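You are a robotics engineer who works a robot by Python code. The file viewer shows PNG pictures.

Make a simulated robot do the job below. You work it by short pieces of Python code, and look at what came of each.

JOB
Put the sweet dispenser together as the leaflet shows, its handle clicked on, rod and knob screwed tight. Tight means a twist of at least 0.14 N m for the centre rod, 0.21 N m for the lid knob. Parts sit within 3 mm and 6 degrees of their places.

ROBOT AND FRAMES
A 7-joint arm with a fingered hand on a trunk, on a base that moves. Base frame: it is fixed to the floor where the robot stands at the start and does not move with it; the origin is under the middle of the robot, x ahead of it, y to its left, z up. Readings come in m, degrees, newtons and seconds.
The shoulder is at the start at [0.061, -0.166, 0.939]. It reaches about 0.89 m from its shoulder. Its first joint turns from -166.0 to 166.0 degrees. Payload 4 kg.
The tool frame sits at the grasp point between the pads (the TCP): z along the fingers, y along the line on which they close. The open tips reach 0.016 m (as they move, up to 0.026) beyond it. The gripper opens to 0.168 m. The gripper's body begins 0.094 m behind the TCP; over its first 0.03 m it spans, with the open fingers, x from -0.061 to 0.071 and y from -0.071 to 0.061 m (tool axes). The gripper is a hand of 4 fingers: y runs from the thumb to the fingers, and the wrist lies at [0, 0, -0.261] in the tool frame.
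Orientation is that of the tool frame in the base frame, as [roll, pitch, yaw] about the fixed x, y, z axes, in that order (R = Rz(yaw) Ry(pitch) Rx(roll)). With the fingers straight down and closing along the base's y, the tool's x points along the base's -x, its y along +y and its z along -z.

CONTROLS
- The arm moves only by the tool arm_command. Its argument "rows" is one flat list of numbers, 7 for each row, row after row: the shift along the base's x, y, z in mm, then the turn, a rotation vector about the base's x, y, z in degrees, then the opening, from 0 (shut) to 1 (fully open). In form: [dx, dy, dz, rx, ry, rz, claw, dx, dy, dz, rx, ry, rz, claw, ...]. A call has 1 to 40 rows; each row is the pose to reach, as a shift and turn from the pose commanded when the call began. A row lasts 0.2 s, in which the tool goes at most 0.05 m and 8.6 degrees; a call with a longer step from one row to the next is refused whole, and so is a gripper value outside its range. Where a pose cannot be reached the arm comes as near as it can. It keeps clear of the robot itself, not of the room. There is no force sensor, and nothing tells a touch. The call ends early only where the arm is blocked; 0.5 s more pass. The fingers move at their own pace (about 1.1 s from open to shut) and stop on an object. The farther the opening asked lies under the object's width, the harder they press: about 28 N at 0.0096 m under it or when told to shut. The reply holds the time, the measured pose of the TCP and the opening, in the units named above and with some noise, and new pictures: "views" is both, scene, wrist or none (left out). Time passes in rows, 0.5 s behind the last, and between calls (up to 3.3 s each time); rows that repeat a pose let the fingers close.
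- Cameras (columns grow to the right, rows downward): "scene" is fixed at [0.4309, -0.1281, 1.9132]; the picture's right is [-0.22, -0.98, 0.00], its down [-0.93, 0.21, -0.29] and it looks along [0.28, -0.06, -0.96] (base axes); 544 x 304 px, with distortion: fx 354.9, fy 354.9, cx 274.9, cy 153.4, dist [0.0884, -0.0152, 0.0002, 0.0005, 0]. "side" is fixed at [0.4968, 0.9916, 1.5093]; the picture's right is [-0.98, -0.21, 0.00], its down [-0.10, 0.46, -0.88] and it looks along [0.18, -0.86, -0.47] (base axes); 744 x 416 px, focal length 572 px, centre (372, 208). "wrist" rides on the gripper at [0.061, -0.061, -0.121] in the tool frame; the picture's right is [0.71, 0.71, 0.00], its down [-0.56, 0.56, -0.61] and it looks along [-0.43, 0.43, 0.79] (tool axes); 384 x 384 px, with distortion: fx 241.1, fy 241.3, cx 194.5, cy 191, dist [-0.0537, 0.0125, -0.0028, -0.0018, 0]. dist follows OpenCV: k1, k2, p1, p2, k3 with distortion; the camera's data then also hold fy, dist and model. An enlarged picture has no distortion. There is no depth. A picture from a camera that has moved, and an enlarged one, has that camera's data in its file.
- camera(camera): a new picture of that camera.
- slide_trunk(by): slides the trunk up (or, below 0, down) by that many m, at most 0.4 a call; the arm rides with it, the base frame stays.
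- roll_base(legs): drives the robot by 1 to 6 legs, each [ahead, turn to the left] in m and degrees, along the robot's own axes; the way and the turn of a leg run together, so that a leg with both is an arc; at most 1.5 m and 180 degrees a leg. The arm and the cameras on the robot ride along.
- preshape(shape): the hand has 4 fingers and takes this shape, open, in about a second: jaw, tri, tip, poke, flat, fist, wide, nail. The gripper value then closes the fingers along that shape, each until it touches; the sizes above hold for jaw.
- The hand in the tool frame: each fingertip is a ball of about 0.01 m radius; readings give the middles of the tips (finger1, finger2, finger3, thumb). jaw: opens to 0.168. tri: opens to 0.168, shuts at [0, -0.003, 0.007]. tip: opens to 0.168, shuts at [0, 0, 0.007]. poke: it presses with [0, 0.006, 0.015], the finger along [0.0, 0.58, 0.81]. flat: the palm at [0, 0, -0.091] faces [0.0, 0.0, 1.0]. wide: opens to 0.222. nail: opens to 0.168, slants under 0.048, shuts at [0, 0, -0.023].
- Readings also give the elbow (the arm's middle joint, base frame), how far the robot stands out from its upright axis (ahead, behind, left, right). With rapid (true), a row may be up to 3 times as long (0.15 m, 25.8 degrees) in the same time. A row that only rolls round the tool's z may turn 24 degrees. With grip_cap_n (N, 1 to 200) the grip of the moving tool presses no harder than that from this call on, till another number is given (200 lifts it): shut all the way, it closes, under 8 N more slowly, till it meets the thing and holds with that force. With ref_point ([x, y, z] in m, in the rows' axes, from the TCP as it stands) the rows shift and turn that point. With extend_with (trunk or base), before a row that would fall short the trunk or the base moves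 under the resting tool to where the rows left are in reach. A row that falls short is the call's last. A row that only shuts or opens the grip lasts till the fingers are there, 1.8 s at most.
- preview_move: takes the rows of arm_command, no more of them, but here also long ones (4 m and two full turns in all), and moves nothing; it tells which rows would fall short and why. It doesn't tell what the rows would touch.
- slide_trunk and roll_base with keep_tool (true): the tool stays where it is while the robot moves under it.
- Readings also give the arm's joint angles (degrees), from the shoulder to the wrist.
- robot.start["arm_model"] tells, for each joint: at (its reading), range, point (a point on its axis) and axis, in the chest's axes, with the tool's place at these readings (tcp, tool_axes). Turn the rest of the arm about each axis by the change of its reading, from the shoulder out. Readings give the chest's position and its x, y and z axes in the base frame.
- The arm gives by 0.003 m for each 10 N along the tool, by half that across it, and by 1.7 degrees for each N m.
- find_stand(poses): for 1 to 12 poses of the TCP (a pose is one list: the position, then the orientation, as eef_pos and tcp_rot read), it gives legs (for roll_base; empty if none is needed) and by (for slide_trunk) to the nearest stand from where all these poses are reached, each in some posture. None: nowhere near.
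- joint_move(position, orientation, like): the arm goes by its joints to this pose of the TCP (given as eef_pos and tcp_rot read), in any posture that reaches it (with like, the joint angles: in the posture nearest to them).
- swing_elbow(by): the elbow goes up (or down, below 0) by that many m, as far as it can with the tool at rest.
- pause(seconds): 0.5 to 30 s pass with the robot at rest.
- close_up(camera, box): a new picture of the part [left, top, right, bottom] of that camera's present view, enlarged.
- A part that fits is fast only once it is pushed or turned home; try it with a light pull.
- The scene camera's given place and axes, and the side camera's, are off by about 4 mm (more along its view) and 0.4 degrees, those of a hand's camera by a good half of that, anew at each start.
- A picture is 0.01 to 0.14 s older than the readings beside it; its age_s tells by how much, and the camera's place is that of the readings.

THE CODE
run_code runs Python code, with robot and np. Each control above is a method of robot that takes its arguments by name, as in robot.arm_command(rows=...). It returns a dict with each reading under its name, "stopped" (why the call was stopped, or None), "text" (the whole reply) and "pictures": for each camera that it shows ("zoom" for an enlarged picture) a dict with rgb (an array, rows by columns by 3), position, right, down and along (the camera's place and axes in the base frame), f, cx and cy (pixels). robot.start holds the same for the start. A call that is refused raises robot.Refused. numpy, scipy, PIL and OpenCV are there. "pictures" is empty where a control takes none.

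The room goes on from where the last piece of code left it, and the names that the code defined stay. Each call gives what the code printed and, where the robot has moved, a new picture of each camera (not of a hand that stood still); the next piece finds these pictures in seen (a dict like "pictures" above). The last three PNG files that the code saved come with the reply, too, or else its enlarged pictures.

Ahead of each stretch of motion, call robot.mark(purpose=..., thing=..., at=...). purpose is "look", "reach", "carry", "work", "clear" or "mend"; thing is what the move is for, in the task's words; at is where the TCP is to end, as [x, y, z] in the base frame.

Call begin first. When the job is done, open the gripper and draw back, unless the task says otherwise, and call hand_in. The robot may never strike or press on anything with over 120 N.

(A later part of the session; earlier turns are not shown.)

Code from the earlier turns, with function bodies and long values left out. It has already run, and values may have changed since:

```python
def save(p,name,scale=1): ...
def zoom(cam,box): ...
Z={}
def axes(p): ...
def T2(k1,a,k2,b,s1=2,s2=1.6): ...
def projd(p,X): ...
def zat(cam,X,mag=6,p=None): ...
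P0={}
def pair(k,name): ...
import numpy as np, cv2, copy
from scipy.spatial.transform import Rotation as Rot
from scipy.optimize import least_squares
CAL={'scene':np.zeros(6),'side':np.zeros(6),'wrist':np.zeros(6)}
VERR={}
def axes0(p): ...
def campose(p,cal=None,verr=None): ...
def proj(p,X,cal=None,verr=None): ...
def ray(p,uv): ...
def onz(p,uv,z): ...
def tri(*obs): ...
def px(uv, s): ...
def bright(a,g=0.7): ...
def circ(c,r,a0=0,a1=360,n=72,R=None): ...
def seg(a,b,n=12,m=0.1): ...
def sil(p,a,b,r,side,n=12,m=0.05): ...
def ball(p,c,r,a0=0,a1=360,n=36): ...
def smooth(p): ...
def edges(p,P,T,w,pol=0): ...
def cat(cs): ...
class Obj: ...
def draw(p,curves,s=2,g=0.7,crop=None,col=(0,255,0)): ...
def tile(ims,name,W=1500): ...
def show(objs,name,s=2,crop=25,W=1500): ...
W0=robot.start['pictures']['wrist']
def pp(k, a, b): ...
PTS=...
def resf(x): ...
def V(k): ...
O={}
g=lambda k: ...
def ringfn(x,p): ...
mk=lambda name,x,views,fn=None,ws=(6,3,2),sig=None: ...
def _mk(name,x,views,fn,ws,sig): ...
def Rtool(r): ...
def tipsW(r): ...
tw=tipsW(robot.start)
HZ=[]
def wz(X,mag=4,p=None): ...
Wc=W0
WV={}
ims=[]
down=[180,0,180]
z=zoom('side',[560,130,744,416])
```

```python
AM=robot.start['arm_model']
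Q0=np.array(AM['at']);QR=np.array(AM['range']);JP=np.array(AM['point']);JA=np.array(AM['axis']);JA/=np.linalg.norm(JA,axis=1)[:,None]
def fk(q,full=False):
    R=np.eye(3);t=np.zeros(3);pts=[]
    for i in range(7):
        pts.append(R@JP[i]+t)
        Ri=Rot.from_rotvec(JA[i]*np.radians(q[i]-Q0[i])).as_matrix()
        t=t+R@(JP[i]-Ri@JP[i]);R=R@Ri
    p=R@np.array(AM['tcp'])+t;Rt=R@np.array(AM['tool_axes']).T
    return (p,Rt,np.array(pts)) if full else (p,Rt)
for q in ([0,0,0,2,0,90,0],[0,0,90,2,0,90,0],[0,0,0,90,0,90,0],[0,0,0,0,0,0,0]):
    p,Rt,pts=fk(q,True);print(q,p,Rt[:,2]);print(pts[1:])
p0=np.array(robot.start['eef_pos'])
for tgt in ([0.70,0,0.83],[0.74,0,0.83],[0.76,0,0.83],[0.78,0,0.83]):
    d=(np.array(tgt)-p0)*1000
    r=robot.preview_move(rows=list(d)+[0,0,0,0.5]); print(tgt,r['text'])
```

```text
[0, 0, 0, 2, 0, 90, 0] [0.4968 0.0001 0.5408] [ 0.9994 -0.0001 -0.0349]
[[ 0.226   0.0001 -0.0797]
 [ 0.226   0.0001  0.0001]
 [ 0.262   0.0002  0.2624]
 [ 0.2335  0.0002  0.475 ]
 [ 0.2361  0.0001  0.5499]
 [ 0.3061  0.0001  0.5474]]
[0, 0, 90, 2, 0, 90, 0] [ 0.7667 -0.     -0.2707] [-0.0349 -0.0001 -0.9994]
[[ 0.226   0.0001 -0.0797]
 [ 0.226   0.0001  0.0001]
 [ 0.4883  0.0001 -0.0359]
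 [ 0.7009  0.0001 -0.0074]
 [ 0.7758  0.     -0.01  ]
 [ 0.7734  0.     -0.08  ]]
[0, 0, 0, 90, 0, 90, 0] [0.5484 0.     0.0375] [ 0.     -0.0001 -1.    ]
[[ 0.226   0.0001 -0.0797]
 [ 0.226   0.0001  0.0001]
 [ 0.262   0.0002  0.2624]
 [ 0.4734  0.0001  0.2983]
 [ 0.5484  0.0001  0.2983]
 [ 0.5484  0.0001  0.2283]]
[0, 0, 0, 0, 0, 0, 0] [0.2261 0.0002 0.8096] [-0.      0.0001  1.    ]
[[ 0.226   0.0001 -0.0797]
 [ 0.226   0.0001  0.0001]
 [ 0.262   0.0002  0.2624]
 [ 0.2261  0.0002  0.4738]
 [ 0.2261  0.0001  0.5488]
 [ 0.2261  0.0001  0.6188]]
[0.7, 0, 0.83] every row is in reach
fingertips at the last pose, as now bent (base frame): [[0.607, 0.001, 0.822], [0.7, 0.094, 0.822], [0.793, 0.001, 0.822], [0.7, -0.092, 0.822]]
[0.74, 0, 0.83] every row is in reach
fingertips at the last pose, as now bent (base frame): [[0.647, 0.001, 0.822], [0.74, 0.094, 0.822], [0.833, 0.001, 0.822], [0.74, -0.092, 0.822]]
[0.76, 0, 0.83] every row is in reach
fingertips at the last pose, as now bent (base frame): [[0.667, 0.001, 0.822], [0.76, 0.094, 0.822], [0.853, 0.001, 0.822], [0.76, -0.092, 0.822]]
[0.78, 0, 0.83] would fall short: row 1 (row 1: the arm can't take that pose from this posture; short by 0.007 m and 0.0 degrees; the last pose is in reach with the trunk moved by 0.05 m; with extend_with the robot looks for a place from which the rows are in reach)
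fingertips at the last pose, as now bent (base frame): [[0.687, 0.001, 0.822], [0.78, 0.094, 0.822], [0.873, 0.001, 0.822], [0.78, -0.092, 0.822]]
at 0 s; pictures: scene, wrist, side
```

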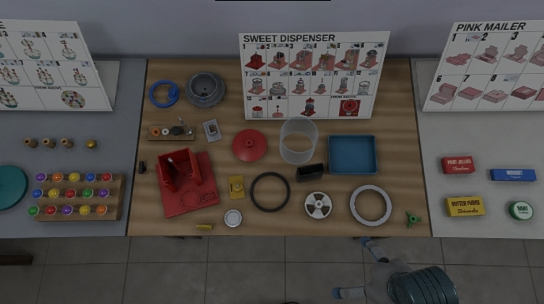

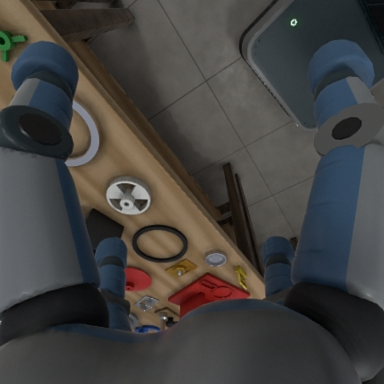

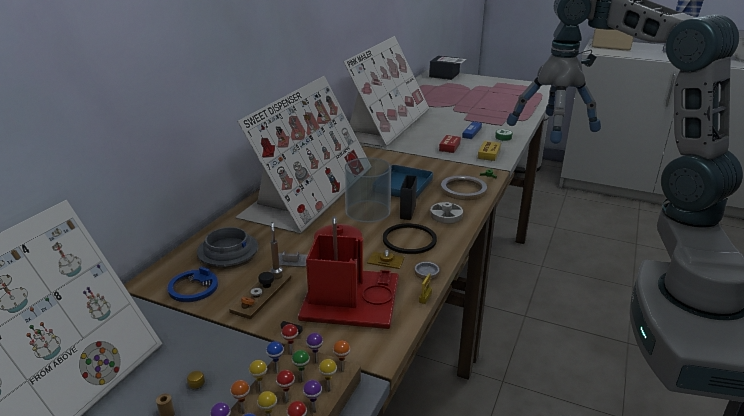

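```python
lib2=r'''
def bundle(objs,extra=None,ws=(3,2),vids=(),vs=(0.0004,0.0012),verbose=True):
    cams=['scene','side','wrist']; vids=list(vids)
    sg=np.r_[[.003,.003,.006,.005,.005,.005]*2,[.0015,.0015,.003,.003,.003,.003]]
    def unpack(x):
        cal={c:x[6*i:6*i+6] for i,c in enumerate(cams)}; k=18; ve=dict(VERR)
        for v in vids: ve[v]=x[k:k+6]; k+=6
        xs=[]
        for o in objs: xs.append(x[k:k+len(o.x)]); k+=len(o.x)
        return cal,ve,xs
    def f(x):
        cal,ve,xs=unpack(x); r=[x[:18]/sg*0.5]
        for v in vids: r.append(ve[v]/np.array([vs[0]]*3+[vs[1]]*3)*0.5)
        for o,xo in zip(objs,xs):
            d=o.res(xo,cal,ve); r.append(0.5*np.sign(d)*np.sqrt(np.log1p((d/0.5)**2))*0.45)
        if extra: r.append(extra(cal,ve))
        return np.concatenate(r)
    for w in ws:
        for o in objs: o.measure(w)
        x=np.concatenate([CAL[c] for c in cams]+[VERR.get(v,np.zeros(6)) for v in vids]+[o.x for o in objs])
        s=least_squares(f,x,x_scale=1e-3,max_nfev=12); cal,ve,xs=unpack(s.x)
        for c in cams: CAL[c]=cal[c].copy()
        for v in vids: VERR[v]=ve[v].copy()
        for o,xo in zip(objs,xs): o.x=xo.copy()
    if verbose:
        for c in cams: print(c,np.round(CAL[c][:3]*1000,2),np.round(np.degrees(CAL[c][3:]),3))
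        for v in vids: print(v,np.round(VERR[v][:3]*1000,2),np.round(np.degrees(VERR[v][3:]),3))
        for o in objs: o.measure(2); o.rep()
'''
exec(lib2)
# first alignment with picked points in the hand camera and fingertip middles
def tl(u,v,col,row): return px((u-503*col,v-503*row),1.3)
PTS['dish'].append((WV[(0,'dish')],tl(230,247,0,0)))
PTS['wheel'].append((WV[(0,'wheelhub')],tl(721,249,1,0)))
PTS['lid'].append((WV[(0,'lidhub')],tl(1241,757,2,1)))
PTS['gpin'].append((WV[(0,'gasket')],tl(1365,437,2,0)))
PTS['g3'].append((WV[(0,'gasket')],tl(1406,336,2,0)))
PTS['g2'].append((WV[(0,'gasket')],tl(1481,387,2,0)))
# tip middles as seen (offset from the drawn circles, 3x pictures)
TIPOBS=[(HZ[0][0],0,(30,-18)),(HZ[1][0],1,(11,-12)),(HZ[2][0],2,(-2,-22)),(HZ[4][0],1,(-78,22))]
TIPOBS=[(z,tw[i],proj(z,tw[i])+np.array(d)/3) for z,i,d in TIPOBS]
names=list(PTS); X0=np.array([tri(*PTS[k])[0] for k in names])
def resf(x):
    cal={'scene':x[:6],'side':x[6:12],'wrist':x[12:18]}; X=x[18:].reshape(-1,3); r=[]
    for k,Xi in zip(names,X):
        for p,uv in PTS[k]: r+=list((proj(p,Xi,cal)-uv)/0.7)
    for p,Xi,uv in TIPOBS: r+=list((proj(p,Xi,cal)-uv)/4)
    s=np.array([.003,.003,.006,.005,.005,.005]); r+=list(x[:6]/s)+list(x[6:12]/s)+list(x[12:18]/s/0.6)
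    return np.array(r)
o=least_squares(resf,np.r_[np.zeros(18),X0.ravel()],loss='soft_l1',x_scale=1e-3)
old={k:tri(*PTS[k][:2])[0] for k in names}
CAL['scene']=o.x[:6].copy();CAL['side']=o.x[6:12].copy();CAL['wrist']=o.x[12:18].copy();print(CAL)
for k in names: print(k,*tri(*PTS[k]),(tri(*PTS[k])[0]-old[k])*1000)
print('light',tri((Z['sRob'],px((1075,527),1.8)),(W0,(293.5,22))))
print('foot',onz(Z['sRob'],px((590,645),1.8),0),onz(Z['sRob'],px((620,651),1.8),0),onz(Z['sRob'],px((640,607),1.8),0))
print('left feet',onz(Z['R'],px((238,417),2),0),onz(Z['R'],px((288,418),2),0),'right',onz(Z['R'],px((732,418),2),0))
print('base front',onz(Z['R'],px((550,600),2),0.3))
print('edge',onz(Z['C'],px((148,580),2),0.806),onz(Z['F'],px((1075,577),2),0.806))
for uv in [(1165,595),(1075,340),(1045,440),(1100,555)]: print(uv,[onz(Z['sRob'],px(uv,1.8),z) for z in (0.76,0.78,0.8)])
```

```text
{'scene': array([ 0.0038,  0.0006, -0.0035,  0.0069, -0.0007, -0.0038]), 'side': array([ 0.0006,  0.0019,  0.0039,  0.0003,  0.0005, -0.0024]), 'wrist': array([ 0.0005, -0.0045,  0.0014,  0.0013,  0.0009,  0.0059])}
green [ 0.4731 -0.5704  0.8146] [0.1258 0.1258] [  2.3508 -11.0488  -6.0005]
wheel [ 0.5727 -0.3004  0.8333] [0.0529 0.0593 0.071 ] [ 2.6658 -8.5246 -5.2607]
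lid [ 0.8121 -0.1289  0.8345] [0.2664 0.303  0.0716] [ 3.7857 -7.166  -4.5223]
post [0.7568 0.0897 0.9866] [0.2315 0.2315] [ 2.6823 -5.5923 -3.8327]
wwash [0.9113 0.1303 0.822 ] [0.0064 0.0064] [ 4.0281 -5.7943 -4.6331]
owash [0.9163 0.1598 0.8229] [0.1764 0.1764] [ 4.0151 -5.6443 -4.6491]
crod [0.8954 0.0575 0.9397] [0.0534 0.0534] [ 3.6036 -5.7922 -3.7462]
dish [ 0.5894 -0.0347  0.8116] [0.2356 0.1845 0.1095] [ 2.4936 -6.8557 -5.2845]
ring [ 0.5387 -0.4577  0.8154] [0.2478 0.2478] [ 2.6728 -9.9406 -5.6889]
gpin [ 0.6838 -0.0669  0.8245] [0.3023 0.1704 0.4038] [ 2.8875 -6.9265 -5.2609]
g2 [ 0.6495 -0.0366  0.8043] [0.3322 0.2324 0.2576] [ 2.8624 -7.1203 -5.733 ]
g3 [ 0.6455 -0.0813  0.8046] [0.124  0.1348 0.2436] [ 2.9746 -7.2247 -5.2278]
hop [ 1.0415 -0.0199  0.8415] [0.0181 0.0181] [ 4.8887 -6.4038 -3.9969]
blue [1.0559 0.1193 0.8113] [0.3598 0.3598] [ 4.878  -5.7593 -4.3196]
wallBL [0.7994 0.1394 0.9179] [0.1971 0.1971] [ 3.0707 -5.5499 -4.2357]
wallBR [0.8062 0.0467 0.9181] [0.2501 0.2501] [ 3.2285 -5.9839 -4.1313]
light (array([ 0.1033, -0.2389,  0.5571]), array([41.8347, 41.8347]))
foot [ 0.5047 -0.5712  0.    ] [ 0.4637 -0.5684  0.    ] [ 0.4409 -0.6601  0.    ]
left feet [0.6619 0.3023 0.    ] [0.6412 0.2148 0.    ] right [ 0.4726 -0.564   0.    ]
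base front [ 0.2748 -0.1694  0.3   ]
edge [0.6078 0.2821 0.806 ] [ 0.4138 -0.6067  0.806 ]
(1165, 595) [array([0.1044, 0.0823, 0.76  ]), array([0.1149, 0.1066, 0.78  ]), array([0.1254, 0.1309, 0.8   ])]
(1075, 340) [array([ 0.1   , -0.2544,  0.76  ]), array([ 0.1107, -0.2211,  0.78  ]), array([ 0.1213, -0.1877,  0.8   ])]
(1045, 440) [array([ 0.1543, -0.0915,  0.76  ]), array([ 0.1634, -0.0625,  0.78  ]), array([ 0.1726, -0.0335,  0.8   ])]
(1100, 555) [array([0.1405, 0.0471, 0.76  ]), array([0.15  , 0.0724, 0.78  ]), array([0.1596, 0.0976, 0.8   ])]
at 0 s; pictures: none, as the robot has not moved
```

```python
def shiftO():
    # re-triangulate the fitted parts after a change of calibration
    pass
for k,k2 in (('dish','dish'),('ring','ring'),('hop','hop'),('blue','blue'),('wheelhub','wheel'),('lidhub','lid'),('green','green'),('wwash','wwash')):
    O[k].x[:3]=tri(*PTS[k2])[0]; O[k].fit((3,2))
O['gasket'].x[:3]+=[0.003,-0.008,-0.0053];O['gasket'].fit((4,2))
for k in ('dish','wheelhub','gasket','lidhub'):
    O[k].views.append(WV[(0,k)]); O[k].fit((4,2)); O[k].rep()
B=np.array([0.7568,0.0897,0]); psi=np.radians(4.2)
def Rz(a): return Rot.from_euler('z',a).as_matrix()
def loc(X): return (Rz(psi).T@(np.asarray(X)-B))*1000
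zb=Z['body']; zf=Z['front']; zs=Z['sbody']
print('top');
for n,uv in dict(BL=(361,185),BR=(813,61),BLin=(384,198),BRin=(798,80),Lr1=(438,561),Lr2=(509,542),Lr3=(513,555),Ls1=(485,565),Ls2=(490,591),Lf1=(517,585),Lf2=(521,599),Lf3=(450,619),Rr1=(828,452),Rr2=(832,465),Rs1=(860,459),Rs2=(866,485),Rf1=(838,494),Rf2=(843,510),Rf3=(917,487)).items():
    print(n,loc(onz(zb,px(uv,2.4),0.918)).round(1))
print('foot',loc(tri((zf,px((620,110),2.4)),(zs,px((758,582),1.8)))[0]))
print('seat corner',loc(tri((zf,px((657,241),2.4)),(zs,px((926,567),1.8)))[0]),loc(tri((zf,px((897,278),2.4)),(zs,px((1062,436),1.8)))[0]))
for n,uv in dict(a=(675,251),b=(860,199),c=(877,269),d=(691,321),e=(657,241),f=(873,183),g=(897,278),h=(681,338)).items(): print(n,loc(onz(zf,px(uv,2.4),0.817)).round(1))
for z in (0.88,0.89,0.90): print('rib',z,loc(onz(zb,px((503,387),2.4),z)).round(1),loc(onz(zb,px((507,397),2.4),z)).round(1),loc(onz(zb,px((468,393),2.4),z)).round(1),loc(onz(zb,px((831,295),2.4),z)).round(1))
print('rib foot',loc(onz(zb,px((598,466),2.4),0.811)))
print('box')
for a,b in (((392,241),(470,812)),((415,351),(574,826)),((722,291),(617,708)),((697,184),(523,698)),((398,428),(568,1102))): print(*tri(*pp('box',a,b)))
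print('sign')
for a,b in (((431,288),(501,832)),((431,303),(514,837)),((594,302),(577,745)),((459,339),(532,968)),((623,338),(589,875))): print(*tri(*pp('sign',a,b)))
print('chute')
for a,b in (((499,450),(650,986)),((513,349),(579,893)),((480,242),(441,887)),((585,321),(593,850)),((551,222),(460,843))): print(*tri(*pp('chute',a,b)))
for uv in ((425,216),(584,166),(658,400),(499,450)): print(onz(P0['chute']['scene'],px(uv,2),0.8045))
print('handle')
for a,b in (((503,229),(428,862)),((547,229),(455,838)),((547,377),(628,892))): print(*tri(*pp('handle',a,b)))
```

```text
dish [ 0.5896 -0.0347  0.8118  0.0261  0.0228] ['scene 0.54px 117/120', 'side 0.13px 117/120', 'wrist 0.29px 118/120']
wheelhub [ 0.5729 -0.3003  0.8334  0.012   0.0046] ['scene 0.24px 116/120', 'side 0.79px 60/120', 'wrist 0.26px 119/120']
gasket [ 0.6466 -0.163   0.8092  0.0638  0.0543] ['scene 0.42px 99/120', 'side 0.24px 118/120', 'wrist 0.36px 119/120']
lidhub [ 0.8123 -0.1287  0.8344  0.013   0.0038] ['scene 0.33px 118/120', 'side 0.37px 81/120', 'wrist 0.29px 109/120']
top
BL [ 45.8  46.4 918. ]
BR [ 45.9 -46.5 918. ]
BLin [ 41.8  42.5 918. ]
BRin [ 42.8 -42.7 918. ]
Lr1 [-34.9  46.5 918. ]
Lr2 [-35.   32.3 918. ]
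Lr3 [-37.8  32.1 918. ]
Ls1 [-38.3  37.8 918. ]
Ls2 [-43.7  37.8 918. ]
Lf1 [-44.   32.5 918. ]
Lf2 [-47.   32.3 918. ]
Lf3 [-47.   46.5 918. ]
Rr1 [-34.9 -31.9 918. ]
Rr2 [-37.7 -32.1 918. ]
Rs1 [-38.1 -37.7 918. ]
Rs2 [-43.6 -37.7 918. ]
Rf1 [-43.9 -32.  918. ]
Rf2 [-47.3 -32.2 918. ]
Rf3 [-46.9 -47.3 918. ]
foot [-47.2973 -32.6092 815.1422]
seat corner [-79.0359 -34.6591 820.3136] [-100.5478  -82.1066  819.7644]
a [-81.3 -37.4 817. ]
b [-81.5 -78.2 817. ]
c [-97.3 -78.1 817. ]
d [-97.  -37.3 817. ]
e [-78.  -34.2 817. ]
f [-78.9 -81.7 817. ]
g [-100.4  -81.8  817. ]
h [-100.   -34.4  817. ]
rib 0.88 [  9.3  35.8 880. ] [  7.   35.4 880. ] [ 10.1  42.9 880. ] [  9.5 -33.5 880. ]
rib 0.89 [  5.9  33.5 890. ] [  3.6  33.2 890. ] [  6.7  40.6 890. ] [  6.1 -35.  890. ]
rib 0.9 [  2.5  31.3 900. ] [  0.2  30.9 900. ] [  3.3  38.3 900. ] [  2.7 -36.6 900. ]
rib foot [  9.3065  34.7567 811.    ]
box
[ 0.6856 -0.2559  0.8892] [0.1596 0.1596]
[ 0.6571 -0.2551  0.8883] [0.3276 0.3276]
[ 0.656  -0.3331  0.8881] [0.1919 0.1919]
[ 0.6836 -0.3339  0.8883] [0.6266 0.6266]
[ 0.6563 -0.2562  0.8021] [0.782 0.782]
sign
[0.5872 0.0727 0.8488] [0.2775 0.2775]
[0.584  0.0734 0.8483] [0.5622 0.5622]
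[0.5753 0.0345 0.8475] [0.0046 0.0046]
[0.5784 0.0743 0.8146] [0.473 0.473]
[0.5703 0.0343 0.8124] [0.5348 0.5348]
chute
[0.8515 0.0004 0.8045] [0.1872 0.1872]
[ 0.8723 -0.01    0.8221] [0.5741 0.5741]
[ 0.9058 -0.006   0.8216] [0.0998 0.0998]
[ 0.876  -0.0305  0.8215] [1.0236 1.0236]
[ 0.9078 -0.0259  0.8216] [0.1309 0.1309]
[0.9243 0.0097 0.8045]
[ 0.9298 -0.0361  0.8045]
[ 0.8569 -0.0446  0.8045]
[0.8517 0.0004 0.8045]
handle
[0.8276 0.2198 0.8262] [0.1947 0.1947]
[0.8259 0.2092 0.8242] [0.1363 0.1363]
[0.7871 0.2144 0.821 ] [0.3076 0.3076]
at 0 s; pictures: none, as the robot has not moved
```

```python
def L2W(x,pts): return np.array([x[0],x[1],0])+np.asarray(pts,float)@Rz(x[2]).T
def poly(P,n=10,m=0.12,closed=True):
    k=len(P); return [seg(P[i],P[(i+1)%k],n,m) for i in range(k if closed else k-1)]
def rect(x0,x1,y0,y1,z): return [[x0,y0,z],[x1,y0,z],[x1,y1,z],[x0,y1,z]]
def bodyfn(x,p):
    zt,a,w,t=x[3:7]; cs=[]
    use=p.get('use',('top','post'))
    if 'top' in use:
        cs+=poly(L2W(x,[[-.035,w,zt],[a,w,zt],[a,-w,zt],[-.035,-w,zt]]),14,closed=False)
        cs+=poly(L2W(x,[[-.035,w-t,zt],[a-t,w-t,zt],[a-t,-w+t,zt],[-.035,-w+t,zt]]),14,closed=False)
    if 'post' in use:
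        for s in (-1,1): cs.append(sil(p,[x[0],x[1],0.925],[x[0],x[1],0.972],x[7],s,20))
    return cs
O['body']=Obj('body',[B[0],B[1],psi,0.918,0.046,0.0464,0.004,0.004],bodyfn,V('rodtop')); O['body'].fit((3,2,2)); O['body'].rep()
B[:2]=O['body'].x[:2]; psi=O['body'].x[2]; print(np.degrees(psi))
c=onz(zf,px((508,308),2.4),0.819)
mk('dishseat',list(c)+[0.0300,0.0273],[zf,P0['basefront']['side']],ws=(3,2,2)); print(loc(O['dishseat'].x[:3]))
def rectfn(x,p):
    cs=[]
    for i in range(4,len(x),2): cs+=poly(L2W(x,rect(-x[i],x[i],-x[i+1],x[i+1],x[3])),10)
    return cs
c=L2W([B[0],B[1],psi],[-.0895,-.058,0.82])
mk('signseat',[c[0],c[1],psi,0.82,0.011,0.0235,0.008,0.0205],[zf,zs],rectfn,ws=(3,2,2)); print(loc([*O['signseat'].x[:2],0]),np.degrees(O['signseat'].x[2]))
mk('box',[0.6706,-0.2945,np.radians(-1),0.8885,0.014,0.039,0.0115,0.0365],V('box'),rectfn,ws=(3,2,2))
mk('sign',[0.5812,0.0535,np.radians(-12.6),0.8483,0.002,0.020],V('sign'),rectfn,ws=(2,2,2))
mk('chute',[0.8907,-0.0176,np.radians(7),0.8045,0.0365,0.0228],[P0['chute']['scene']],rectfn,ws=(3,2,2),sig=[1,1,1,1e-4,1,1])
mk('gold',[0.684,-0.062,np.radians(-5),0.8045,0.0365,0.0228],V('gold'),rectfn,ws=(5,3,2))
show([O[k] for k in ['body','dishseat','signseat']],'a.png',2)
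show([O[k] for k in ['box','sign','chute','gold']],'b.png',2.5)
```

```text
body [0.7567 0.09   0.0746 0.918  0.0465 0.0464 0.0035 0.004 ] ['scene 0.11px 124/124', 'side 0.28px 103/124']
4.276573492906361
dishseat [0.6732 0.0826 0.8182 0.0296 0.0273] ['scene 0.21px 87/120', 'side 0.81px 49/120']
[-83.8492  -1.1781 818.2387]
signseat [0.6716 0.0252 0.0724 0.8204 0.0108 0.0237 0.0078 0.0208] ['scene 0.25px 60/80', 'side 0.23px 79/80']
[-89.6794 -58.3019   0.    ] 4.148472707410414
box [ 0.6709 -0.2945 -0.0193  0.8882  0.0146  0.0397  0.0122  0.0371] ['scene 0.16px 79/80', 'side 0.30px 71/80']
sign [ 0.5816  0.0537 -0.2238  0.8479  0.0019  0.0198] ['scene 0.45px 25/40', 'side 0.14px 40/40']
chute [ 0.8908 -0.0173  0.1207  0.8045  0.0369  0.0229] ['scene 0.04px 40/40']
gold [ 0.6843 -0.0622 -0.0867  0.8044  0.0368  0.0228] ['scene 0.14px 40/40', 'side 0.12px 36/40']
at 0 s; pictures: a.png, b.png
```

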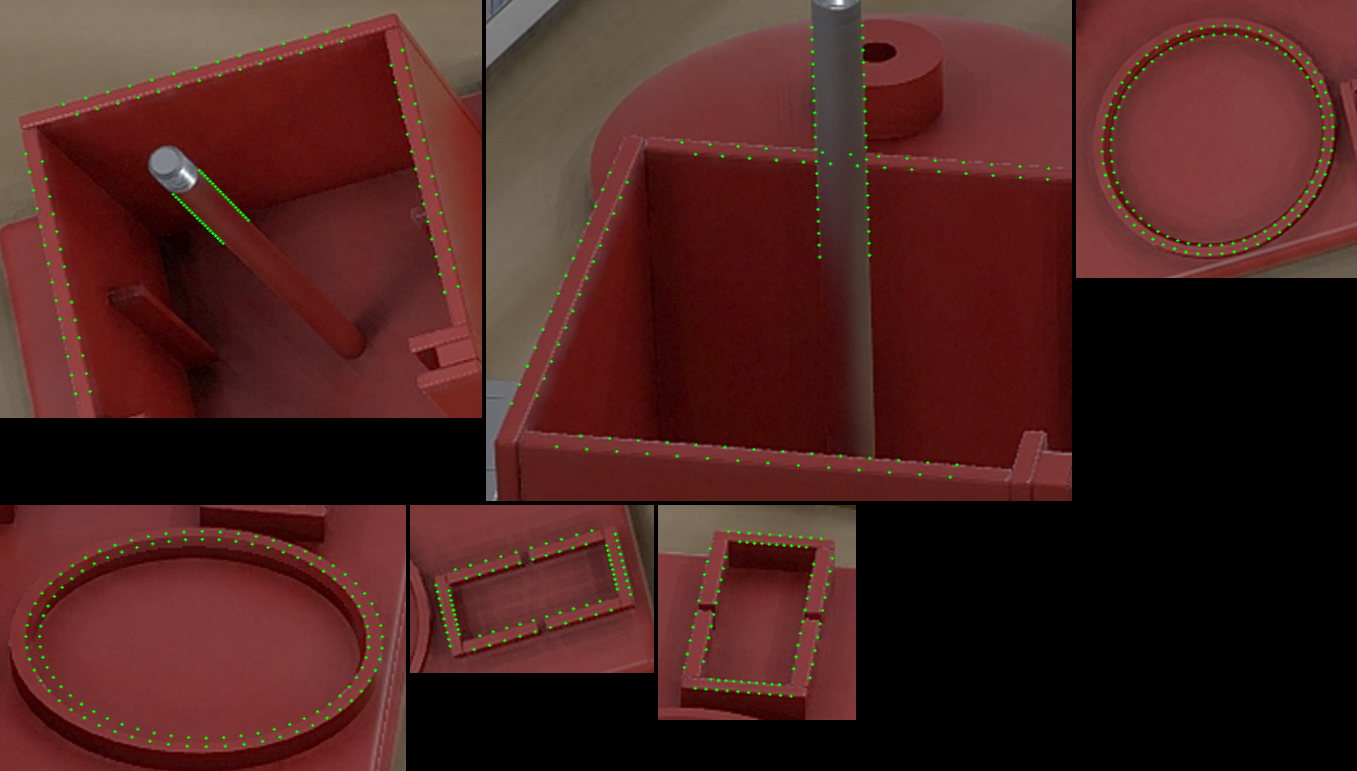

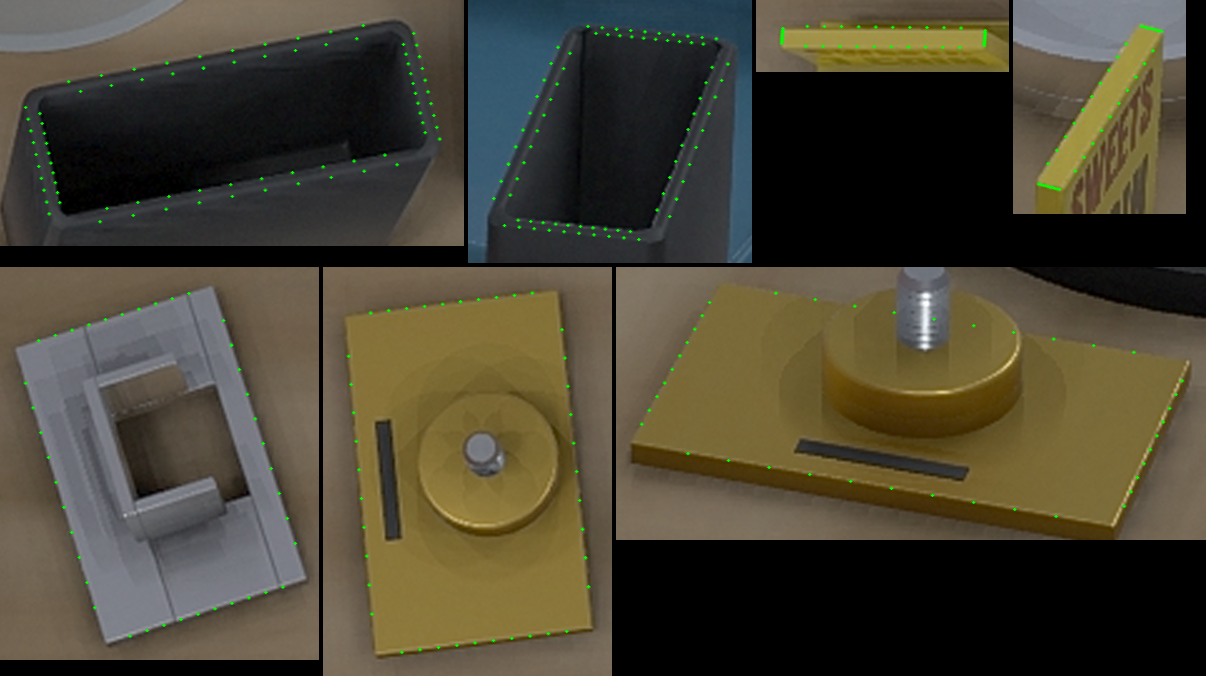

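```python
c=O['dishseat'].x[:3].copy(); c[1]+=0.001
mk('dishseat',list(c)+[0.0318,0.0288],[zf,P0['basefront']['side']],ws=(2,2,2)); print(loc(O['dishseat'].x[:3]))
lib3=r'''
from scipy.spatial.transform import Slerp
def Rz(a): return Rot.from_euler('z',a).as_matrix()
def Rd(yaw): return Rz(np.radians(yaw))@np.diag([-1.,1,-1])
def Rv(ax,deg): ax=np.asarray(ax,float); return Rot.from_rotvec(ax/np.linalg.norm(ax)*np.radians(deg)).as_matrix()
def Rtool(r): return Rot.from_euler('xyz',r['tcp_rot'],degrees=True).as_matrix()
def rvd(R): return np.degrees(Rot.from_matrix(R).as_rotvec())
class St: pass
def W(p=None,R=None,o=None,v=0.2,w=38): return dict(p=p,R=R,o=o,v=v,w=w)
def path(wps,start=None,sm=0.4):
    p,R,o=start or (S.p,S.R,S.o); dt=0.01
    P=[np.array(p,float)];Q=[Rot.from_matrix(R).as_quat()];C=[o]
    for k in wps:
        p1=p if k['p'] is None else np.array(k['p'],float); R1=R if k['R'] is None else k['R']; o1=o if k['o'] is None else k['o']
        rv=Rot.from_matrix(R1@R.T).as_rotvec()
        T=max(np.linalg.norm(p1-p)/k['v'],np.degrees(np.linalg.norm(rv))/k['w'],abs(o1-o)/0.14,0.02); n=int(np.ceil(T/dt))
        t=np.arange(1,n+1)/n; q=(Rot.from_rotvec(t[:,None]*rv)*Rot.from_matrix(R)).as_quat()
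        for i in range(n):
            P.append(p+(p1-p)*t[i]); Q.append(q[i]*np.sign(q[i]@Q[-1])); C.append(o+(o1-o)*t[i])
        p,R,o=p1,R1,o1
    A=np.c_[P,Q,C]; m=max(int(sm/dt),1)
    A=np.r_[np.repeat(A[:1],m,0),A,np.repeat(A[-1:],m,0)]
    A=np.stack([np.convolve(A[:,j],np.ones(m)/m,'valid') for j in range(8)],1)
    n=int(np.ceil((len(A)-1)/20)); idx=np.linspace(0,len(A)-1,n+1)[1:]
    A=np.stack([np.interp(idx,np.arange(len(A)),A[:,j]) for j in range(8)],1)
    return [(a[:3],Rot.from_quat(a[3:7]).as_matrix(),a[7]) for a in A]
def torows(ps,p0,R0):
    rows=[];prev=np.zeros(3)
    for p,R,o in ps:
        rv=rvd(R@R0.T); a=np.linalg.norm(rv)
        if a>1e-6:
            alt=rv/a*(a-360)
            if np.linalg.norm(alt-prev)<np.linalg.norm(rv-prev): rv=alt
        prev=rv
        rows+=[round(float(x),4) for x in list((p-p0)*1000)+list(rv)+[np.clip(o/S.omax,0,1)]]
    return rows
def upd(r,quiet=False):
    S.r=r; S.mp=np.array(r['eef_pos']); S.mR=Rtool(r); S.n+=1; LOG.append((S.n,S.p.copy(),S.R.copy(),S.o,{k:v for k,v in r.items() if k!='pictures'}))
    if not quiet:
        print('t',r['clock'],'stop',r['stopped'],'tcp',S.mp,'err mm',((S.mp-S.p)*1000).round(1),'deg',rvd(S.mR@S.R.T).round(2),'open',r['opening'])
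        print('  q',r['joint angles'],'chest',r['chest position'],'tips',(np.array(r['fingertips'])*1000).round(1).tolist())
def run(ps,quiet=False,**kw):
    while ps:
        n=len(ps) if len(ps)<=40 else int(np.ceil(len(ps)/np.ceil(len(ps)/40)))
        part,ps=ps[:n],ps[n:]
        r=robot.arm_command(rows=torows(part,S.p,S.R),**kw)
        S.p,S.R,S.o=part[-1][0].copy(),part[-1][1].copy(),part[-1][2]
        upd(r,quiet or bool(ps))
        if r['stopped'] or 'short' in r['text']:
            print('!!',r['text']); return r
    return r
def go(*wps,sm=0.4,quiet=False,**kw): return run(path(wps,sm=sm),quiet,**kw)
def grip(o,**kw): return run([(S.p,S.R,o)],**kw)
def pv(*wps,shift=(0,0,0),every=None):
    ps=path(wps,sm=0.01); k=every or int(np.ceil(len(ps)/39)); ps=ps[::-1][::k][::-1]
    ps=[(p-np.array(shift)*min(1,(i+1)/3),R,o) for i,(p,R,o) in enumerate(ps)]
    r=robot.preview_move(rows=torows(ps,S.p,S.R)); return r['text'].split('\nfingertips')[0]
def sync():
    S.p=S.mp.copy(); S.R=S.mR.copy()
def wcam():
    global Wc
    Wc=robot.camera(camera='wrist')['pictures']['wrist']; Wc['cam']='wrist'; Wc['vid']=S.n; return Wc
def mark(purpose,thing,at): robot.mark(purpose=purpose,thing=thing,at=[round(float(a),4) for a in at])
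'''
exec(lib3)
S=St();S.n=0;S.omax=0.168;S.p=np.array([0.3412,-0.355,1.050]);S.R=Rd(0);S.o=0.168;S.r=robot.start;LOG=[]
def ik(p,R,q0,chest=(0,0,1.0193),head=0,wq=0.002):
    Rb=Rz(np.radians(head)); pl=Rb.T@(np.array(p)-chest); Rl=Rb.T@R; q0=np.array(q0,float)
    def f(q):
        a,b=fk(q); return np.r_[(a-pl)*1000,rvd(b@Rl.T)*4,(q-q0)*wq]
    s=least_squares(f,np.clip(q0,QR[:,0]+.1,QR[:,1]-.1),bounds=(QR[:,0],QR[:,1])); return s.x,np.linalg.norm(s.fun[:6])
def simq(wps,chest,head=0,q=None,start=None):
    q=np.array(S.r['joint angles'] if q is None else q,float); p,R,o=start or (S.p,S.R,S.o)
    for k in wps:
        ps=path([k],start=(p,R,o),sm=0.01)
        for pp_,RR,oo in ps[::-1][::2][::-1]: q,e=ik(pp_,RR,q,np.array(chest),head)
        p,R,o=ps[-1]; print(p.round(3),q.round(0),round(e,1))
    return q
PS=np.degrees(psi)
RhA=Rz(psi)@np.array([[0,0,1],[-1,0,0],[0,-1,0.]])   # level tool, camera up right
RhB=Rz(psi)@np.array([[0,0,1],[0,-1,0],[1,0,0.]])    # level tool, camera up left
print(np.linalg.det(RhA),np.linalg.det(RhB))
for st in ((0.17,0.0),(0.17,0.08)):
  for Rh,yc,yg in ((RhA,6.9,175),(RhB,96.9,-95)):
    print(st,yc)
    wps=[W([0.671,-0.295,0.9],Rd(0)),W([0.891,-0.017,0.82],Rd(yc)),W([0.85,-0.03,0.98]),W([0.69,0.085,0.96],Rh),W([0.697,0.085,0.885]),W([0.62,0.05,0.97]),W([0.684,-0.067,0.9],Rd(yg)),W([0.684,-0.067,0.82])]
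    simq(wps,(st[0],st[1],1.0193),start=(S.p+[st[0],st[1],0],S.R,S.o))
    print(pv(*wps,shift=(st[0],st[1],0)))
```

```text
dishseat [0.6743 0.0834 0.8185 0.0309 0.0283] ['scene 0.22px 120/120', 'side 0.25px 116/120']
[-82.6799  -0.4634 818.4656]
1.0 1.0
(0.17, 0.0) 6.9
[ 0.671 -0.295  0.9  ] [  77.  -59.   26.   87.   -0.   67. -108.] 0.0
[ 0.891 -0.017  0.82 ] [ 32. -40.  57.  50.  -0.  73. -89.] 0.0
[ 0.85 -0.03  0.98] [ 32. -39.  41.  47.   0.  92. -90.] 0.0
[0.69  0.085 0.96 ] [  57. -135.   37.  142.   84.  -15.  -93.] 24.1
[0.697 0.085 0.885] [  59. -135.   54.  132.   84.  -17.  -86.] 32.5
[0.62 0.05 0.97] [  32. -135.   45.  147.   84.   21.  -77.] 74.6
[ 0.684 -0.067  0.9  ] [  46. -118.   15.  147.   41.   17. -172.] 245.1
[ 0.684 -0.067  0.82 ] [  45. -112.   36.  147.   41.   -4. -172.] 217.0
would fall short: row 20, 21, 22, 23, 24, 25, 26, 27, 28, 29, 30, 31 (row 20: joint 2, 5 at its end (1 is at the shoulder); short by 0.019 m and 9.0 degrees; another posture of the arm reaches the last pose; with extend_with the robot looks for a place from which the rows are in reach)
(0.17, 0.0) 96.9
[ 0.671 -0.295  0.9  ] [  77.  -59.   26.   87.   -0.   67. -108.] 0.0
[ 0.891 -0.017  0.82 ] [  44.  -53.   77.   13.   -5.   90. -172.] 0.0
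[ 0.85 -0.03  0.98] [  27.  -30.   38.   52.  -11.   90. -172.] 0.0
[0.69  0.085 0.96 ] [  86. -121.   60.    2.  -84.  115. -154.] 241.8
[0.697 0.085 0.885] [  83. -119.   67.    2.  -84.  115. -149.] 267.5
[0.62 0.05 0.97] [ 103. -135.   58.    2.  -84.  115. -156.] 244.7
[ 0.684 -0.067  0.9  ] [  58.  -97.   47.   62.  -84.  115. -172.] 291.4
[ 0.684 -0.067  0.82 ] [  63. -101.   67.   45.  -84.  115. -172.] 294.1
would fall short: row 16, 17, 18, 19, 20, 21, 22, 23, 24, 25, 26, 27, 28, 29, 30, 31, 32 (row 16: joint 4, 5 at its end (1 is at the shoulder); short by 0.016 m and 11.0 degrees; another posture of the arm reaches the last pose; with extend_with the robot looks for a place from which the rows are in reach)
(0.17, 0.08) 6.9
[ 0.671 -0.295  0.9  ] [  77.  -49.   33.   75.   -0.   71. -118.] 0.0
[ 0.891 -0.017  0.82 ] [ 37. -37.  59.  47.  -0.  74. -97.] 0.0
[ 0.85 -0.03  0.98] [ 37. -36.  42.  44.   0.  93. -98.] 0.0
[0.69  0.085 0.96 ] [  79. -135.   37.  144.   84.  -39.  -93.] 26.2
[0.697 0.085 0.885] [  86. -135.   53.  131.   84.  -47.  -91.] 38.5
[0.62 0.05 0.97] [ 122. -135.   23.  145.    7.  -78. -172.] 33.6
[ 0.684 -0.067  0.9  ] [  59. -121.   33.  147.   49.   -1. -172.] 269.1
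[ 0.684 -0.067  0.82 ] [  51.  -65.   75.  147.   84.  -83. -170.] 230.8
would fall short: row 20, 21, 22, 23, 24, 25, 26, 27, 28, 29, 30, 31 (row 20: joint 2, 4, 5 at its end (1 is at the shoulder); short by 0.022 m and 10.0 degrees; another posture of the arm reaches the last pose; with extend_with the robot looks for a place from which the rows are in reach)
(0.17, 0.08) 96.9
[ 0.671 -0.295  0.9  ] [  77.  -49.   33.   75.   -0.   71. -118.] 0.0
[ 0.891 -0.017  0.82 ] [  47.  -47.   77.   13.  -14.   90. -172.] 0.0
[ 0.85 -0.03  0.98] [  23.  -14.   38.   52.  -24.   90. -172.] 0.0
[0.69  0.085 0.96 ] [  97. -123.   59.    2.  -84.  115. -159.] 250.6
[0.697 0.085 0.885] [  94. -121.   66.    2.  -84.  115. -154.] 277.3
[0.62 0.05 0.97] [ 113. -135.   57.    2.  -84.  115. -162.] 256.4
[ 0.684 -0.067  0.9  ] [  64.  -95.   47.   64.  -84.  115. -172.] 325.8
[ 0.684 -0.067  0.82 ] [  69.  -98.   66.   47.  -84.  115. -172.] 328.0
would fall short: row 16, 17, 18, 19, 20, 21, 22, 23, 24, 25, 26, 27, 28, 29, 30, 31, 32 (row 16: joint 4, 5 at its end (1 is at the shoulder); short by 0.021 m and 13.0 degrees; another posture of the arm reaches the last pose; with extend_with the robot looks for a place from which the rows are in reach)
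at 0 s; pictures: scene, wrist, side
```

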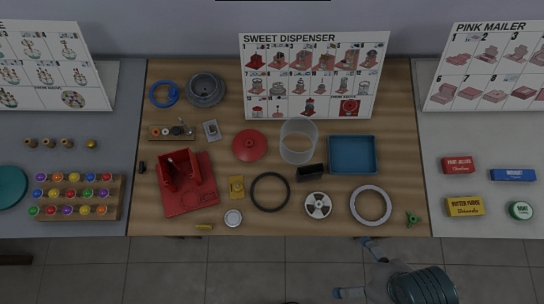

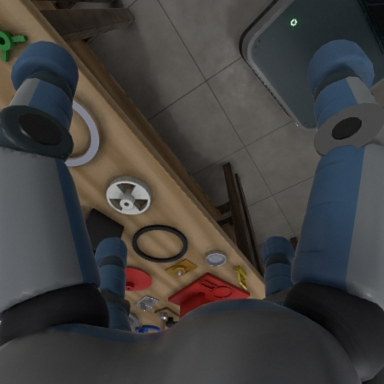

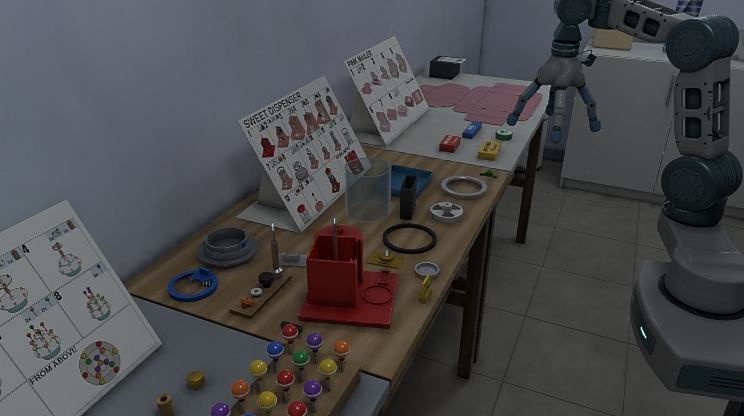

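```python
def pvs(wps,stand,dz=0,cur=(0,0,0)):
    # preview as if the robot stood at stand (x,y,heading) with the trunk dz higher
    Rb=Rz(np.radians(cur[2]-stand[2])); ps=[]; p,R=S.p,S.R
    for k in wps:
        p1=p if k['p'] is None else Rb@(np.array(k['p'])-[stand[0],stand[1],dz])+[cur[0],cur[1],0]; R1=R if k['R'] is None else Rb@k['R']
        ps.append((p1,R1,0.05)); p,R=p1,R1
    try: r=robot.preview_move(rows=torows(ps,S.p,S.R))
    except robot.Refused as e: return 'refused '+str(e)
    return r['text'].split('\nfingertips')[0][:150]
def tail(Rh): return [W([0.69,0.085,0.96],Rh),W([0.697,0.085,0.885]),W([0.66,0.085,0.885]),W([0.66,0.085,0.96])]
opt1=[W([0.671,-0.295,0.9],Rd(0)),W([0.891,-0.017,0.82],Rd(6.9)),W([0.85,-0.03,0.98])]+tail(RhA)
opt2=[W([0.671,-0.295,0.9],Rd(0)),W([0.67,0.0,0.9],Rd(-90)),W([0.8,-0.017,0.95],Rd(-180)),W([0.891,-0.017,0.82],Rd(-263.1)),W([0.85,-0.03,0.98])]+tail(RhB)
optg=[W([0.671,-0.295,0.9],Rd(0)),W([0.684,-0.067,0.82],Rd(-95)),W([0.66,-0.06,0.93])]+tail(RhB)
for st in ((0.17,0.14,-10),(0.18,0.20,-12),(0.20,0.24,-15),(0.15,0.10,0)):
    for dz in (0,-0.08):
        print(st,dz)
        for n,o_ in (('1',opt1),('2',opt2),('g',optg)): print('   ',n,pvs(o_,st,dz))
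```

```text
(0.17, 0.14, -10) 0
    1 would fall short: row 4, 5, 6, 7 (row 4: joint 2, 5 at its end (1 is at the shoulder); short by 0.014 m and 8.0 degrees; another posture of the arm re
    2 would fall short: row 6, 7, 8, 9 (row 6: joint 2, 7 at its end (1 is at the shoulder); short by 0.009 m and 5.0 degrees; another posture of the arm re
    g would fall short: row 4, 5, 6, 7 (row 4: joint 2 at its end (1 is at the shoulder); short by 0.008 m and 6.0 degrees; another posture of the arm reach
(0.17, 0.14, -10) -0.08
    1 would fall short: row 3, 4, 5, 6, 7 (row 3: the arm can't take that pose from this posture; short by 0.027 m and 0.0 degrees; the last pose is in reac
    2 would fall short: row 5, 6, 7, 8, 9 (row 5: joint 6 at its end (1 is at the shoulder); short by 0.021 m and 0.0 degrees; the last pose is in reach wit
    g would fall short: row 4, 5, 6, 7 (row 4: joint 2 at its end (1 is at the shoulder); short by 0.004 m and 3.0 degrees; the last pose is in reach with t
(0.18, 0.2, -12) 0
    1 would fall short: row 4, 5, 6, 7 (row 4: joint 2, 5 at its end (1 is at the shoulder); short by 0.006 m and 3.0 degrees; another posture of the arm re
    2 every row is in reach
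    g would fall short: row 6 (row 6: the arm would meet the robot's body; short by 0.031 m and 0.0 degrees; another posture of the arm reaches the last pos
(0.18, 0.2, -12) -0.08
    1 would fall short: row 3, 4, 5, 6, 7 (row 3: joint 6 at its end (1 is at the shoulder); short by 0.042 m and 0.0 degrees; another posture of the arm re
    2 would fall short: row 5, 6, 7, 8, 9 (row 5: the arm can't take that pose from this posture; short by 0.042 m and 0.0 degrees; another posture of the a
    g would fall short: row 4, 5, 6, 7 (row 4: joint 4, 5 at its end (1 is at the shoulder); short by 0.052 m and 42.0 degrees; another posture of the arm r
(0.2, 0.24, -15) 0
    1 every row is in reach
    2 would fall short: row 8, 9 (row 8: the arm would meet the robot's body; short by 0.024 m and 0.0 degrees; another posture of the arm reaches the last 
    g would fall short: row 6, 7 (row 6: the arm would meet the robot's body; short by 0.036 m and 0.0 degrees; another posture of the arm reaches the last 
(0.2, 0.24, -15) -0.08
    1 would fall short: row 3, 4, 5, 6, 7 (row 3: the arm can't take that pose from this posture; short by 0.032 m and 0.0 degrees; another posture of the a
    2 would fall short: row 5, 6, 7, 8, 9 (row 5: the arm can't take that pose from this posture; short by 0.032 m and 0.0 degrees; another posture of the a
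    g would fall short: row 4, 5, 6, 7 (row 4: joint 4, 5 at its end (1 is at the shoulder); short by 0.05 m and 40.0 degrees; another posture of the arm re
(0.15, 0.1, 0) 0
    1 would fall short: row 4, 5, 6, 7 (row 4: joint 2, 5 at its end (1 is at the shoulder); short by 0.01 m and 5.0 degrees; another posture of the arm rea
    2 would fall short: row 6, 7, 8, 9 (row 6: joint 2, 4 at its end (1 is at the shoulder); short by 0.102 m and 95.0 degrees; another posture of the arm r
    g would fall short: row 4, 5, 6, 7 (row 4: joint 2 at its end (1 is at the shoulder); short by 0.013 m and 11.0 degrees; another posture of the arm reac
(0.15, 0.1, 0) -0.08
    1 would fall short: row 3, 4, 5, 6, 7 (row 3: the arm can't take that pose from this posture; short by 0.063 m and 0.0 degrees; the last pose is in reac
    2 would fall short: row 5, 6, 7, 8, 9 (row 5: the arm can't take that pose from this posture; short by 0.07 m and 0.0 degrees; the last pose is in reach
    g would fall short: row 5, 6, 7 (row 5: joint 2, 5, 7 at its end (1 is at the shoulder); short by 0.019 m and 1.0 degrees; the last pose is in reach wit
at 0 s; pictures: scene, wrist, side
```

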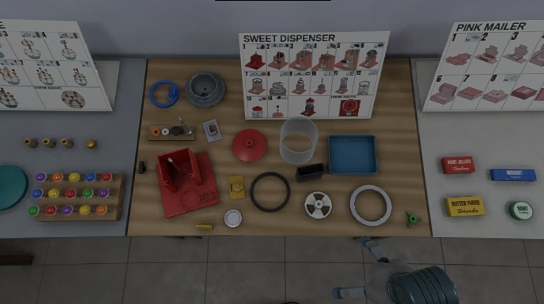

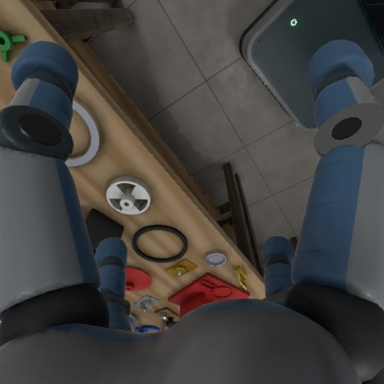

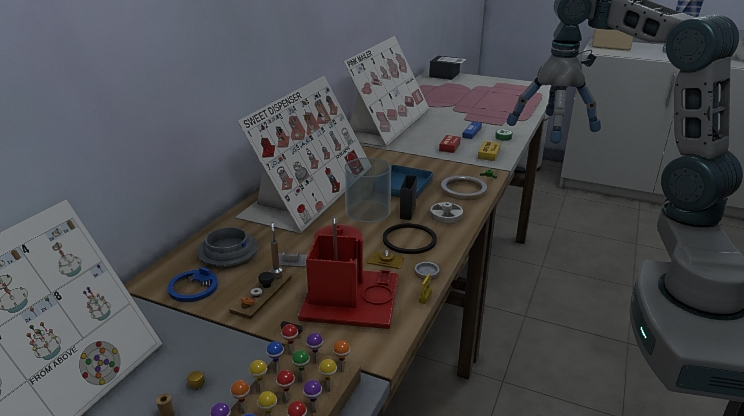

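```python
def moved(k,a,b):  # pose k held still in the robot while it drives from stand a to b
    Rb=Rz(np.radians(b[2]-a[2])); return W(Rb@(np.array(k['p'])-[a[0],a[1],0])+[b[0],b[1],0],None if k['R'] is None else Rb@k['R'])
def tail(Rh): return [W([0.69,0.085,0.96],Rh),W([0.697,0.085,0.885]),W([0.65,0.085,0.885]),W([0.65,0.085,0.96])]
for A1,A2 in (((0.2,0.08,0),(0.09,0.08,0)),((0.21,0.12,0),(0.10,0.12,0)),((0.21,0.16,-8),(0.10,0.175,-8)),((0.2,0.0,0),(0.08,0.0,0))):
    for dz in (0,0.04):
        print(A1,A2,dz)
        m=lambda L:[moved(k,A1,A2) for k in L]
        o1=m([W([0.671,-0.295,0.9],Rd(0)),W([0.891,-0.017,0.82],Rd(6.9)),W([0.85,-0.03,0.98])])+[W([0.68,0,0.98],Rd(60))]+tail(RhA)
        o2=m([W([0.671,-0.295,0.9],Rd(0)),W([0.67,0.0,0.9],Rd(-90)),W([0.8,-0.017,0.95],Rd(-180)),W([0.891,-0.017,0.82],Rd(-263.1)),W([0.85,-0.03,0.98])])+[W([0.68,0,0.98],Rd(-200))]+tail(RhB)
        og=[W([0.684,-0.067,0.82],Rd(-95)),W([0.66,-0.06,0.93],Rd(-140))]+tail(RhB)+[W([0.80,0.21,0.95],Rd(-150)),W([0.807,0.215,0.82],Rd(-192)),W([0.807,0.215,0.95])]+tail(RhB)
        for n,o_ in (('1',o1),('2',o2),('g',og)): print('   ',n,pvs(o_,A2,dz))
```

```text
(0.2, 0.08, 0) (0.09, 0.08, 0) 0
    1 would fall short: row 7, 8 (row 7: joint 2, 5 at its end (1 is at the shoulder); short by 0.028 m and 0.0 degrees; another posture of the arm reaches 
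    2 would fall short: row 9, 10 (row 9: joint 2, 5, 7 at its end (1 is at the shoulder); short by 0.026 m and 1.0 degrees; another posture of the arm reac
    g would fall short: row 5, 6, 12, 13 (row 5: joint 2, 5, 7 at its end (1 is at the shoulder); short by 0.026 m and 1.0 degrees; another posture of the a
(0.2, 0.08, 0) (0.09, 0.08, 0) 0.04
    1 would fall short: row 7, 8 (row 7: joint 2, 5 at its end (1 is at the shoulder); short by 0.034 m and 0.0 degrees; another posture of the arm reaches 
    2 would fall short: row 9, 10 (row 9: joint 2, 5, 7 at its end (1 is at the shoulder); short by 0.033 m and 0.0 degrees; another posture of the arm reac
    g would fall short: row 5, 6, 12, 13 (row 5: joint 2, 5, 7 at its end (1 is at the shoulder); short by 0.033 m and 0.0 degrees; another posture of the a
(0.21, 0.12, 0) (0.1, 0.12, 0) 0
    1 would fall short: row 7, 8 (row 7: joint 2, 5 at its end (1 is at the shoulder); short by 0.029 m and 0.0 degrees; another posture of the arm reaches 
    2 would fall short: row 9, 10 (row 9: joint 2, 5, 7 at its end (1 is at the shoulder); short by 0.029 m and 0.0 degrees; another posture of the arm reac
    g would fall short: row 5, 6, 12, 13 (row 5: joint 2, 5, 7 at its end (1 is at the shoulder); short by 0.029 m and 0.0 degrees; another posture of the a
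(0.21, 0.12, 0) (0.1, 0.12, 0) 0.04
    1 would fall short: row 7, 8 (row 7: joint 2, 5 at its end (1 is at the shoulder); short by 0.036 m and 0.0 degrees; another posture of the arm reaches 
    2 would fall short: row 9, 10 (row 9: joint 2, 5, 7 at its end (1 is at the shoulder); short by 0.036 m and 0.0 degrees; another posture of the arm reac
    g would fall short: row 3, 5, 6, 12, 13 (row 3: joint 2 at its end (1 is at the shoulder); short by 0.003 m and 2.0 degrees; another posture of the arm 
(0.21, 0.16, -8) (0.1, 0.175, -8) 0
    1 would fall short: row 5, 6, 7, 8 (row 5: joint 4, 5 at its end (1 is at the shoulder); short by 0.066 m and 76.0 degrees; another posture of the arm r
    2 every row is in reach
    g every row is in reach
(0.21, 0.16, -8) (0.1, 0.175, -8) 0.04
    1 every row is in reach
    2 every row is in reach
    g every row is in reach
(0.2, 0.0, 0) (0.08, 0.0, 0) 0
    1 would fall short: row 7, 8 (row 7: joint 2, 5 at its end (1 is at the shoulder); short by 0.02 m and 0.0 degrees; another posture of the arm reaches t
    2 would fall short: row 9, 10 (row 9: joint 2, 5, 7 at its end (1 is at the shoulder); short by 0.013 m and 2.0 degrees; another posture of the arm reac
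    g would fall short: row 5, 7, 9, 10, 12 (row 5: joint 2, 5, 7 at its end (1 is at the shoulder); short by 0.013 m and 2.0 degrees; another posture of th
(0.2, 0.0, 0) (0.08, 0.0, 0) 0.04
    1 would fall short: row 7, 8 (row 7: joint 2, 5 at its end (1 is at the shoulder); short by 0.025 m and 0.0 degrees; another posture of the arm reaches 
    2 would fall short: row 9, 10 (row 9: joint 2, 5 at its end (1 is at the shoulder); short by 0.025 m and 0.0 degrees; another posture of the arm reaches
    g would fall short: row 5, 6, 9, 12, 13 (row 5: joint 2, 5 at its end (1 is at the shoulder); short by 0.025 m and 0.0 degrees; another posture of the a
at 0 s; pictures: scene, wrist, side
```

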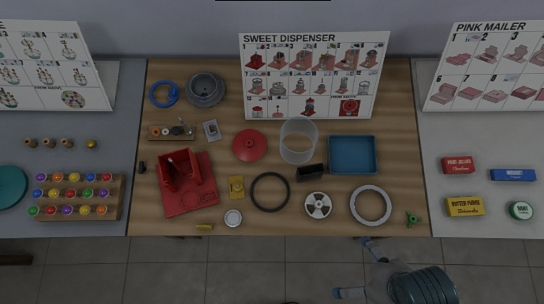

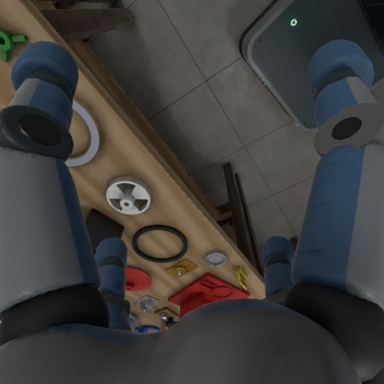

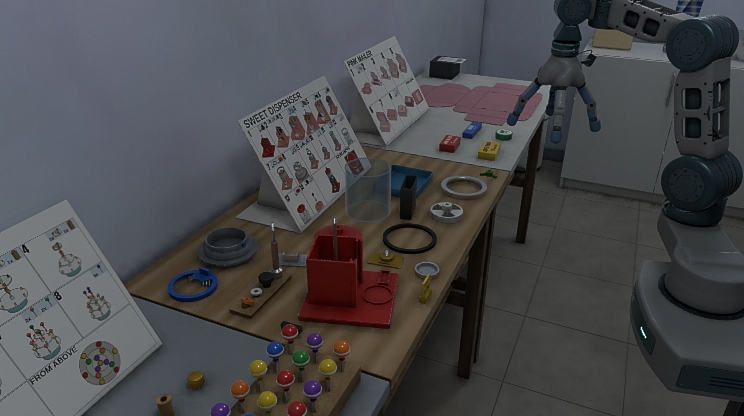

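```python
def drive_end(legs,s=(0,0,0)):
    x,y,h=s[0],s[1],np.radians(s[2])
    for d,a in legs:
        a=np.radians(a)
        if abs(a)<1e-6: x+=d*np.cos(h);y+=d*np.sin(h)
        else: x+=d/a*(np.sin(h+a)-np.sin(h)); y-=d/a*(np.cos(h+a)-np.cos(h))
        h+=a
    return np.array([x,y,np.degrees(h)])
mkl=lambda z:[[0.06,z[0]],[z[1],0],[0.06,-z[0]-14]]
s=least_squares(lambda z:drive_end(mkl(z))[:2]-[0.21,0.155],[45,0.15]); legs=np.round(mkl(s.x),3).tolist(); print(legs,drive_end(legs))
endp=Rz(np.radians(-14))@S.p+[0.21,0.155,0]
mark('reach','coin box',endp)
r=robot.roll_base(legs=legs); upd(r); print(r['text']); sync()
```

```text
[[0.06, 48.211], [0.153, 0.0], [0.06, -62.211]] [  0.2097   0.1547 -14.    ]
t 6.2 stop None tcp [ 0.4596 -0.2678  1.0488] err mm [118.4  87.2  -1.2] deg [  0.1   -0.01 -13.3 ] open 0.1679
  q [89.6, -46.4, 7.6, 82.5, -47.0, 89.9, -86.2] chest [0.2103, 0.1554, 1.0189] tips [[93.4, 0.6, 7.0], [0.2, 93.1, 7.1], [-93.0, -0.2, 7.7], [0.0, -92.9, 6.6]]
clock: 6.2
eef_pos: [0.4596, -0.2678, 1.0488]
tcp_rot: [179.9, 0.0, 166.7]
opening: 0.1679
shape: jaw
fingertips: [[0.0934, 0.0006, 0.007], [0.0002, 0.0931, 0.0071], [-0.093, -0.0002, 0.0077], [0.0, -0.0929, 0.0066]]
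joint angles: [89.6, -46.4, 7.6, 82.5, -47.0, 89.9, -86.2]
elbow: [0.273, -0.0775, 1.275]
trunk travel left (down, up): [-0.503, 0.087]
robot x, y, heading: [0.2117, 0.1565, -13.6]
stands out: [0.446, 0.26, 0.267, 0.459]
chest position: [0.2103, 0.1554, 1.0189]
chest axes: [[0.9728, -0.2317, 0.0002], [0.2317, 0.9728, 0.0], [-0.0002, 0.0, 1.0]]
at 6 s; pictures: scene, wrist, side
```

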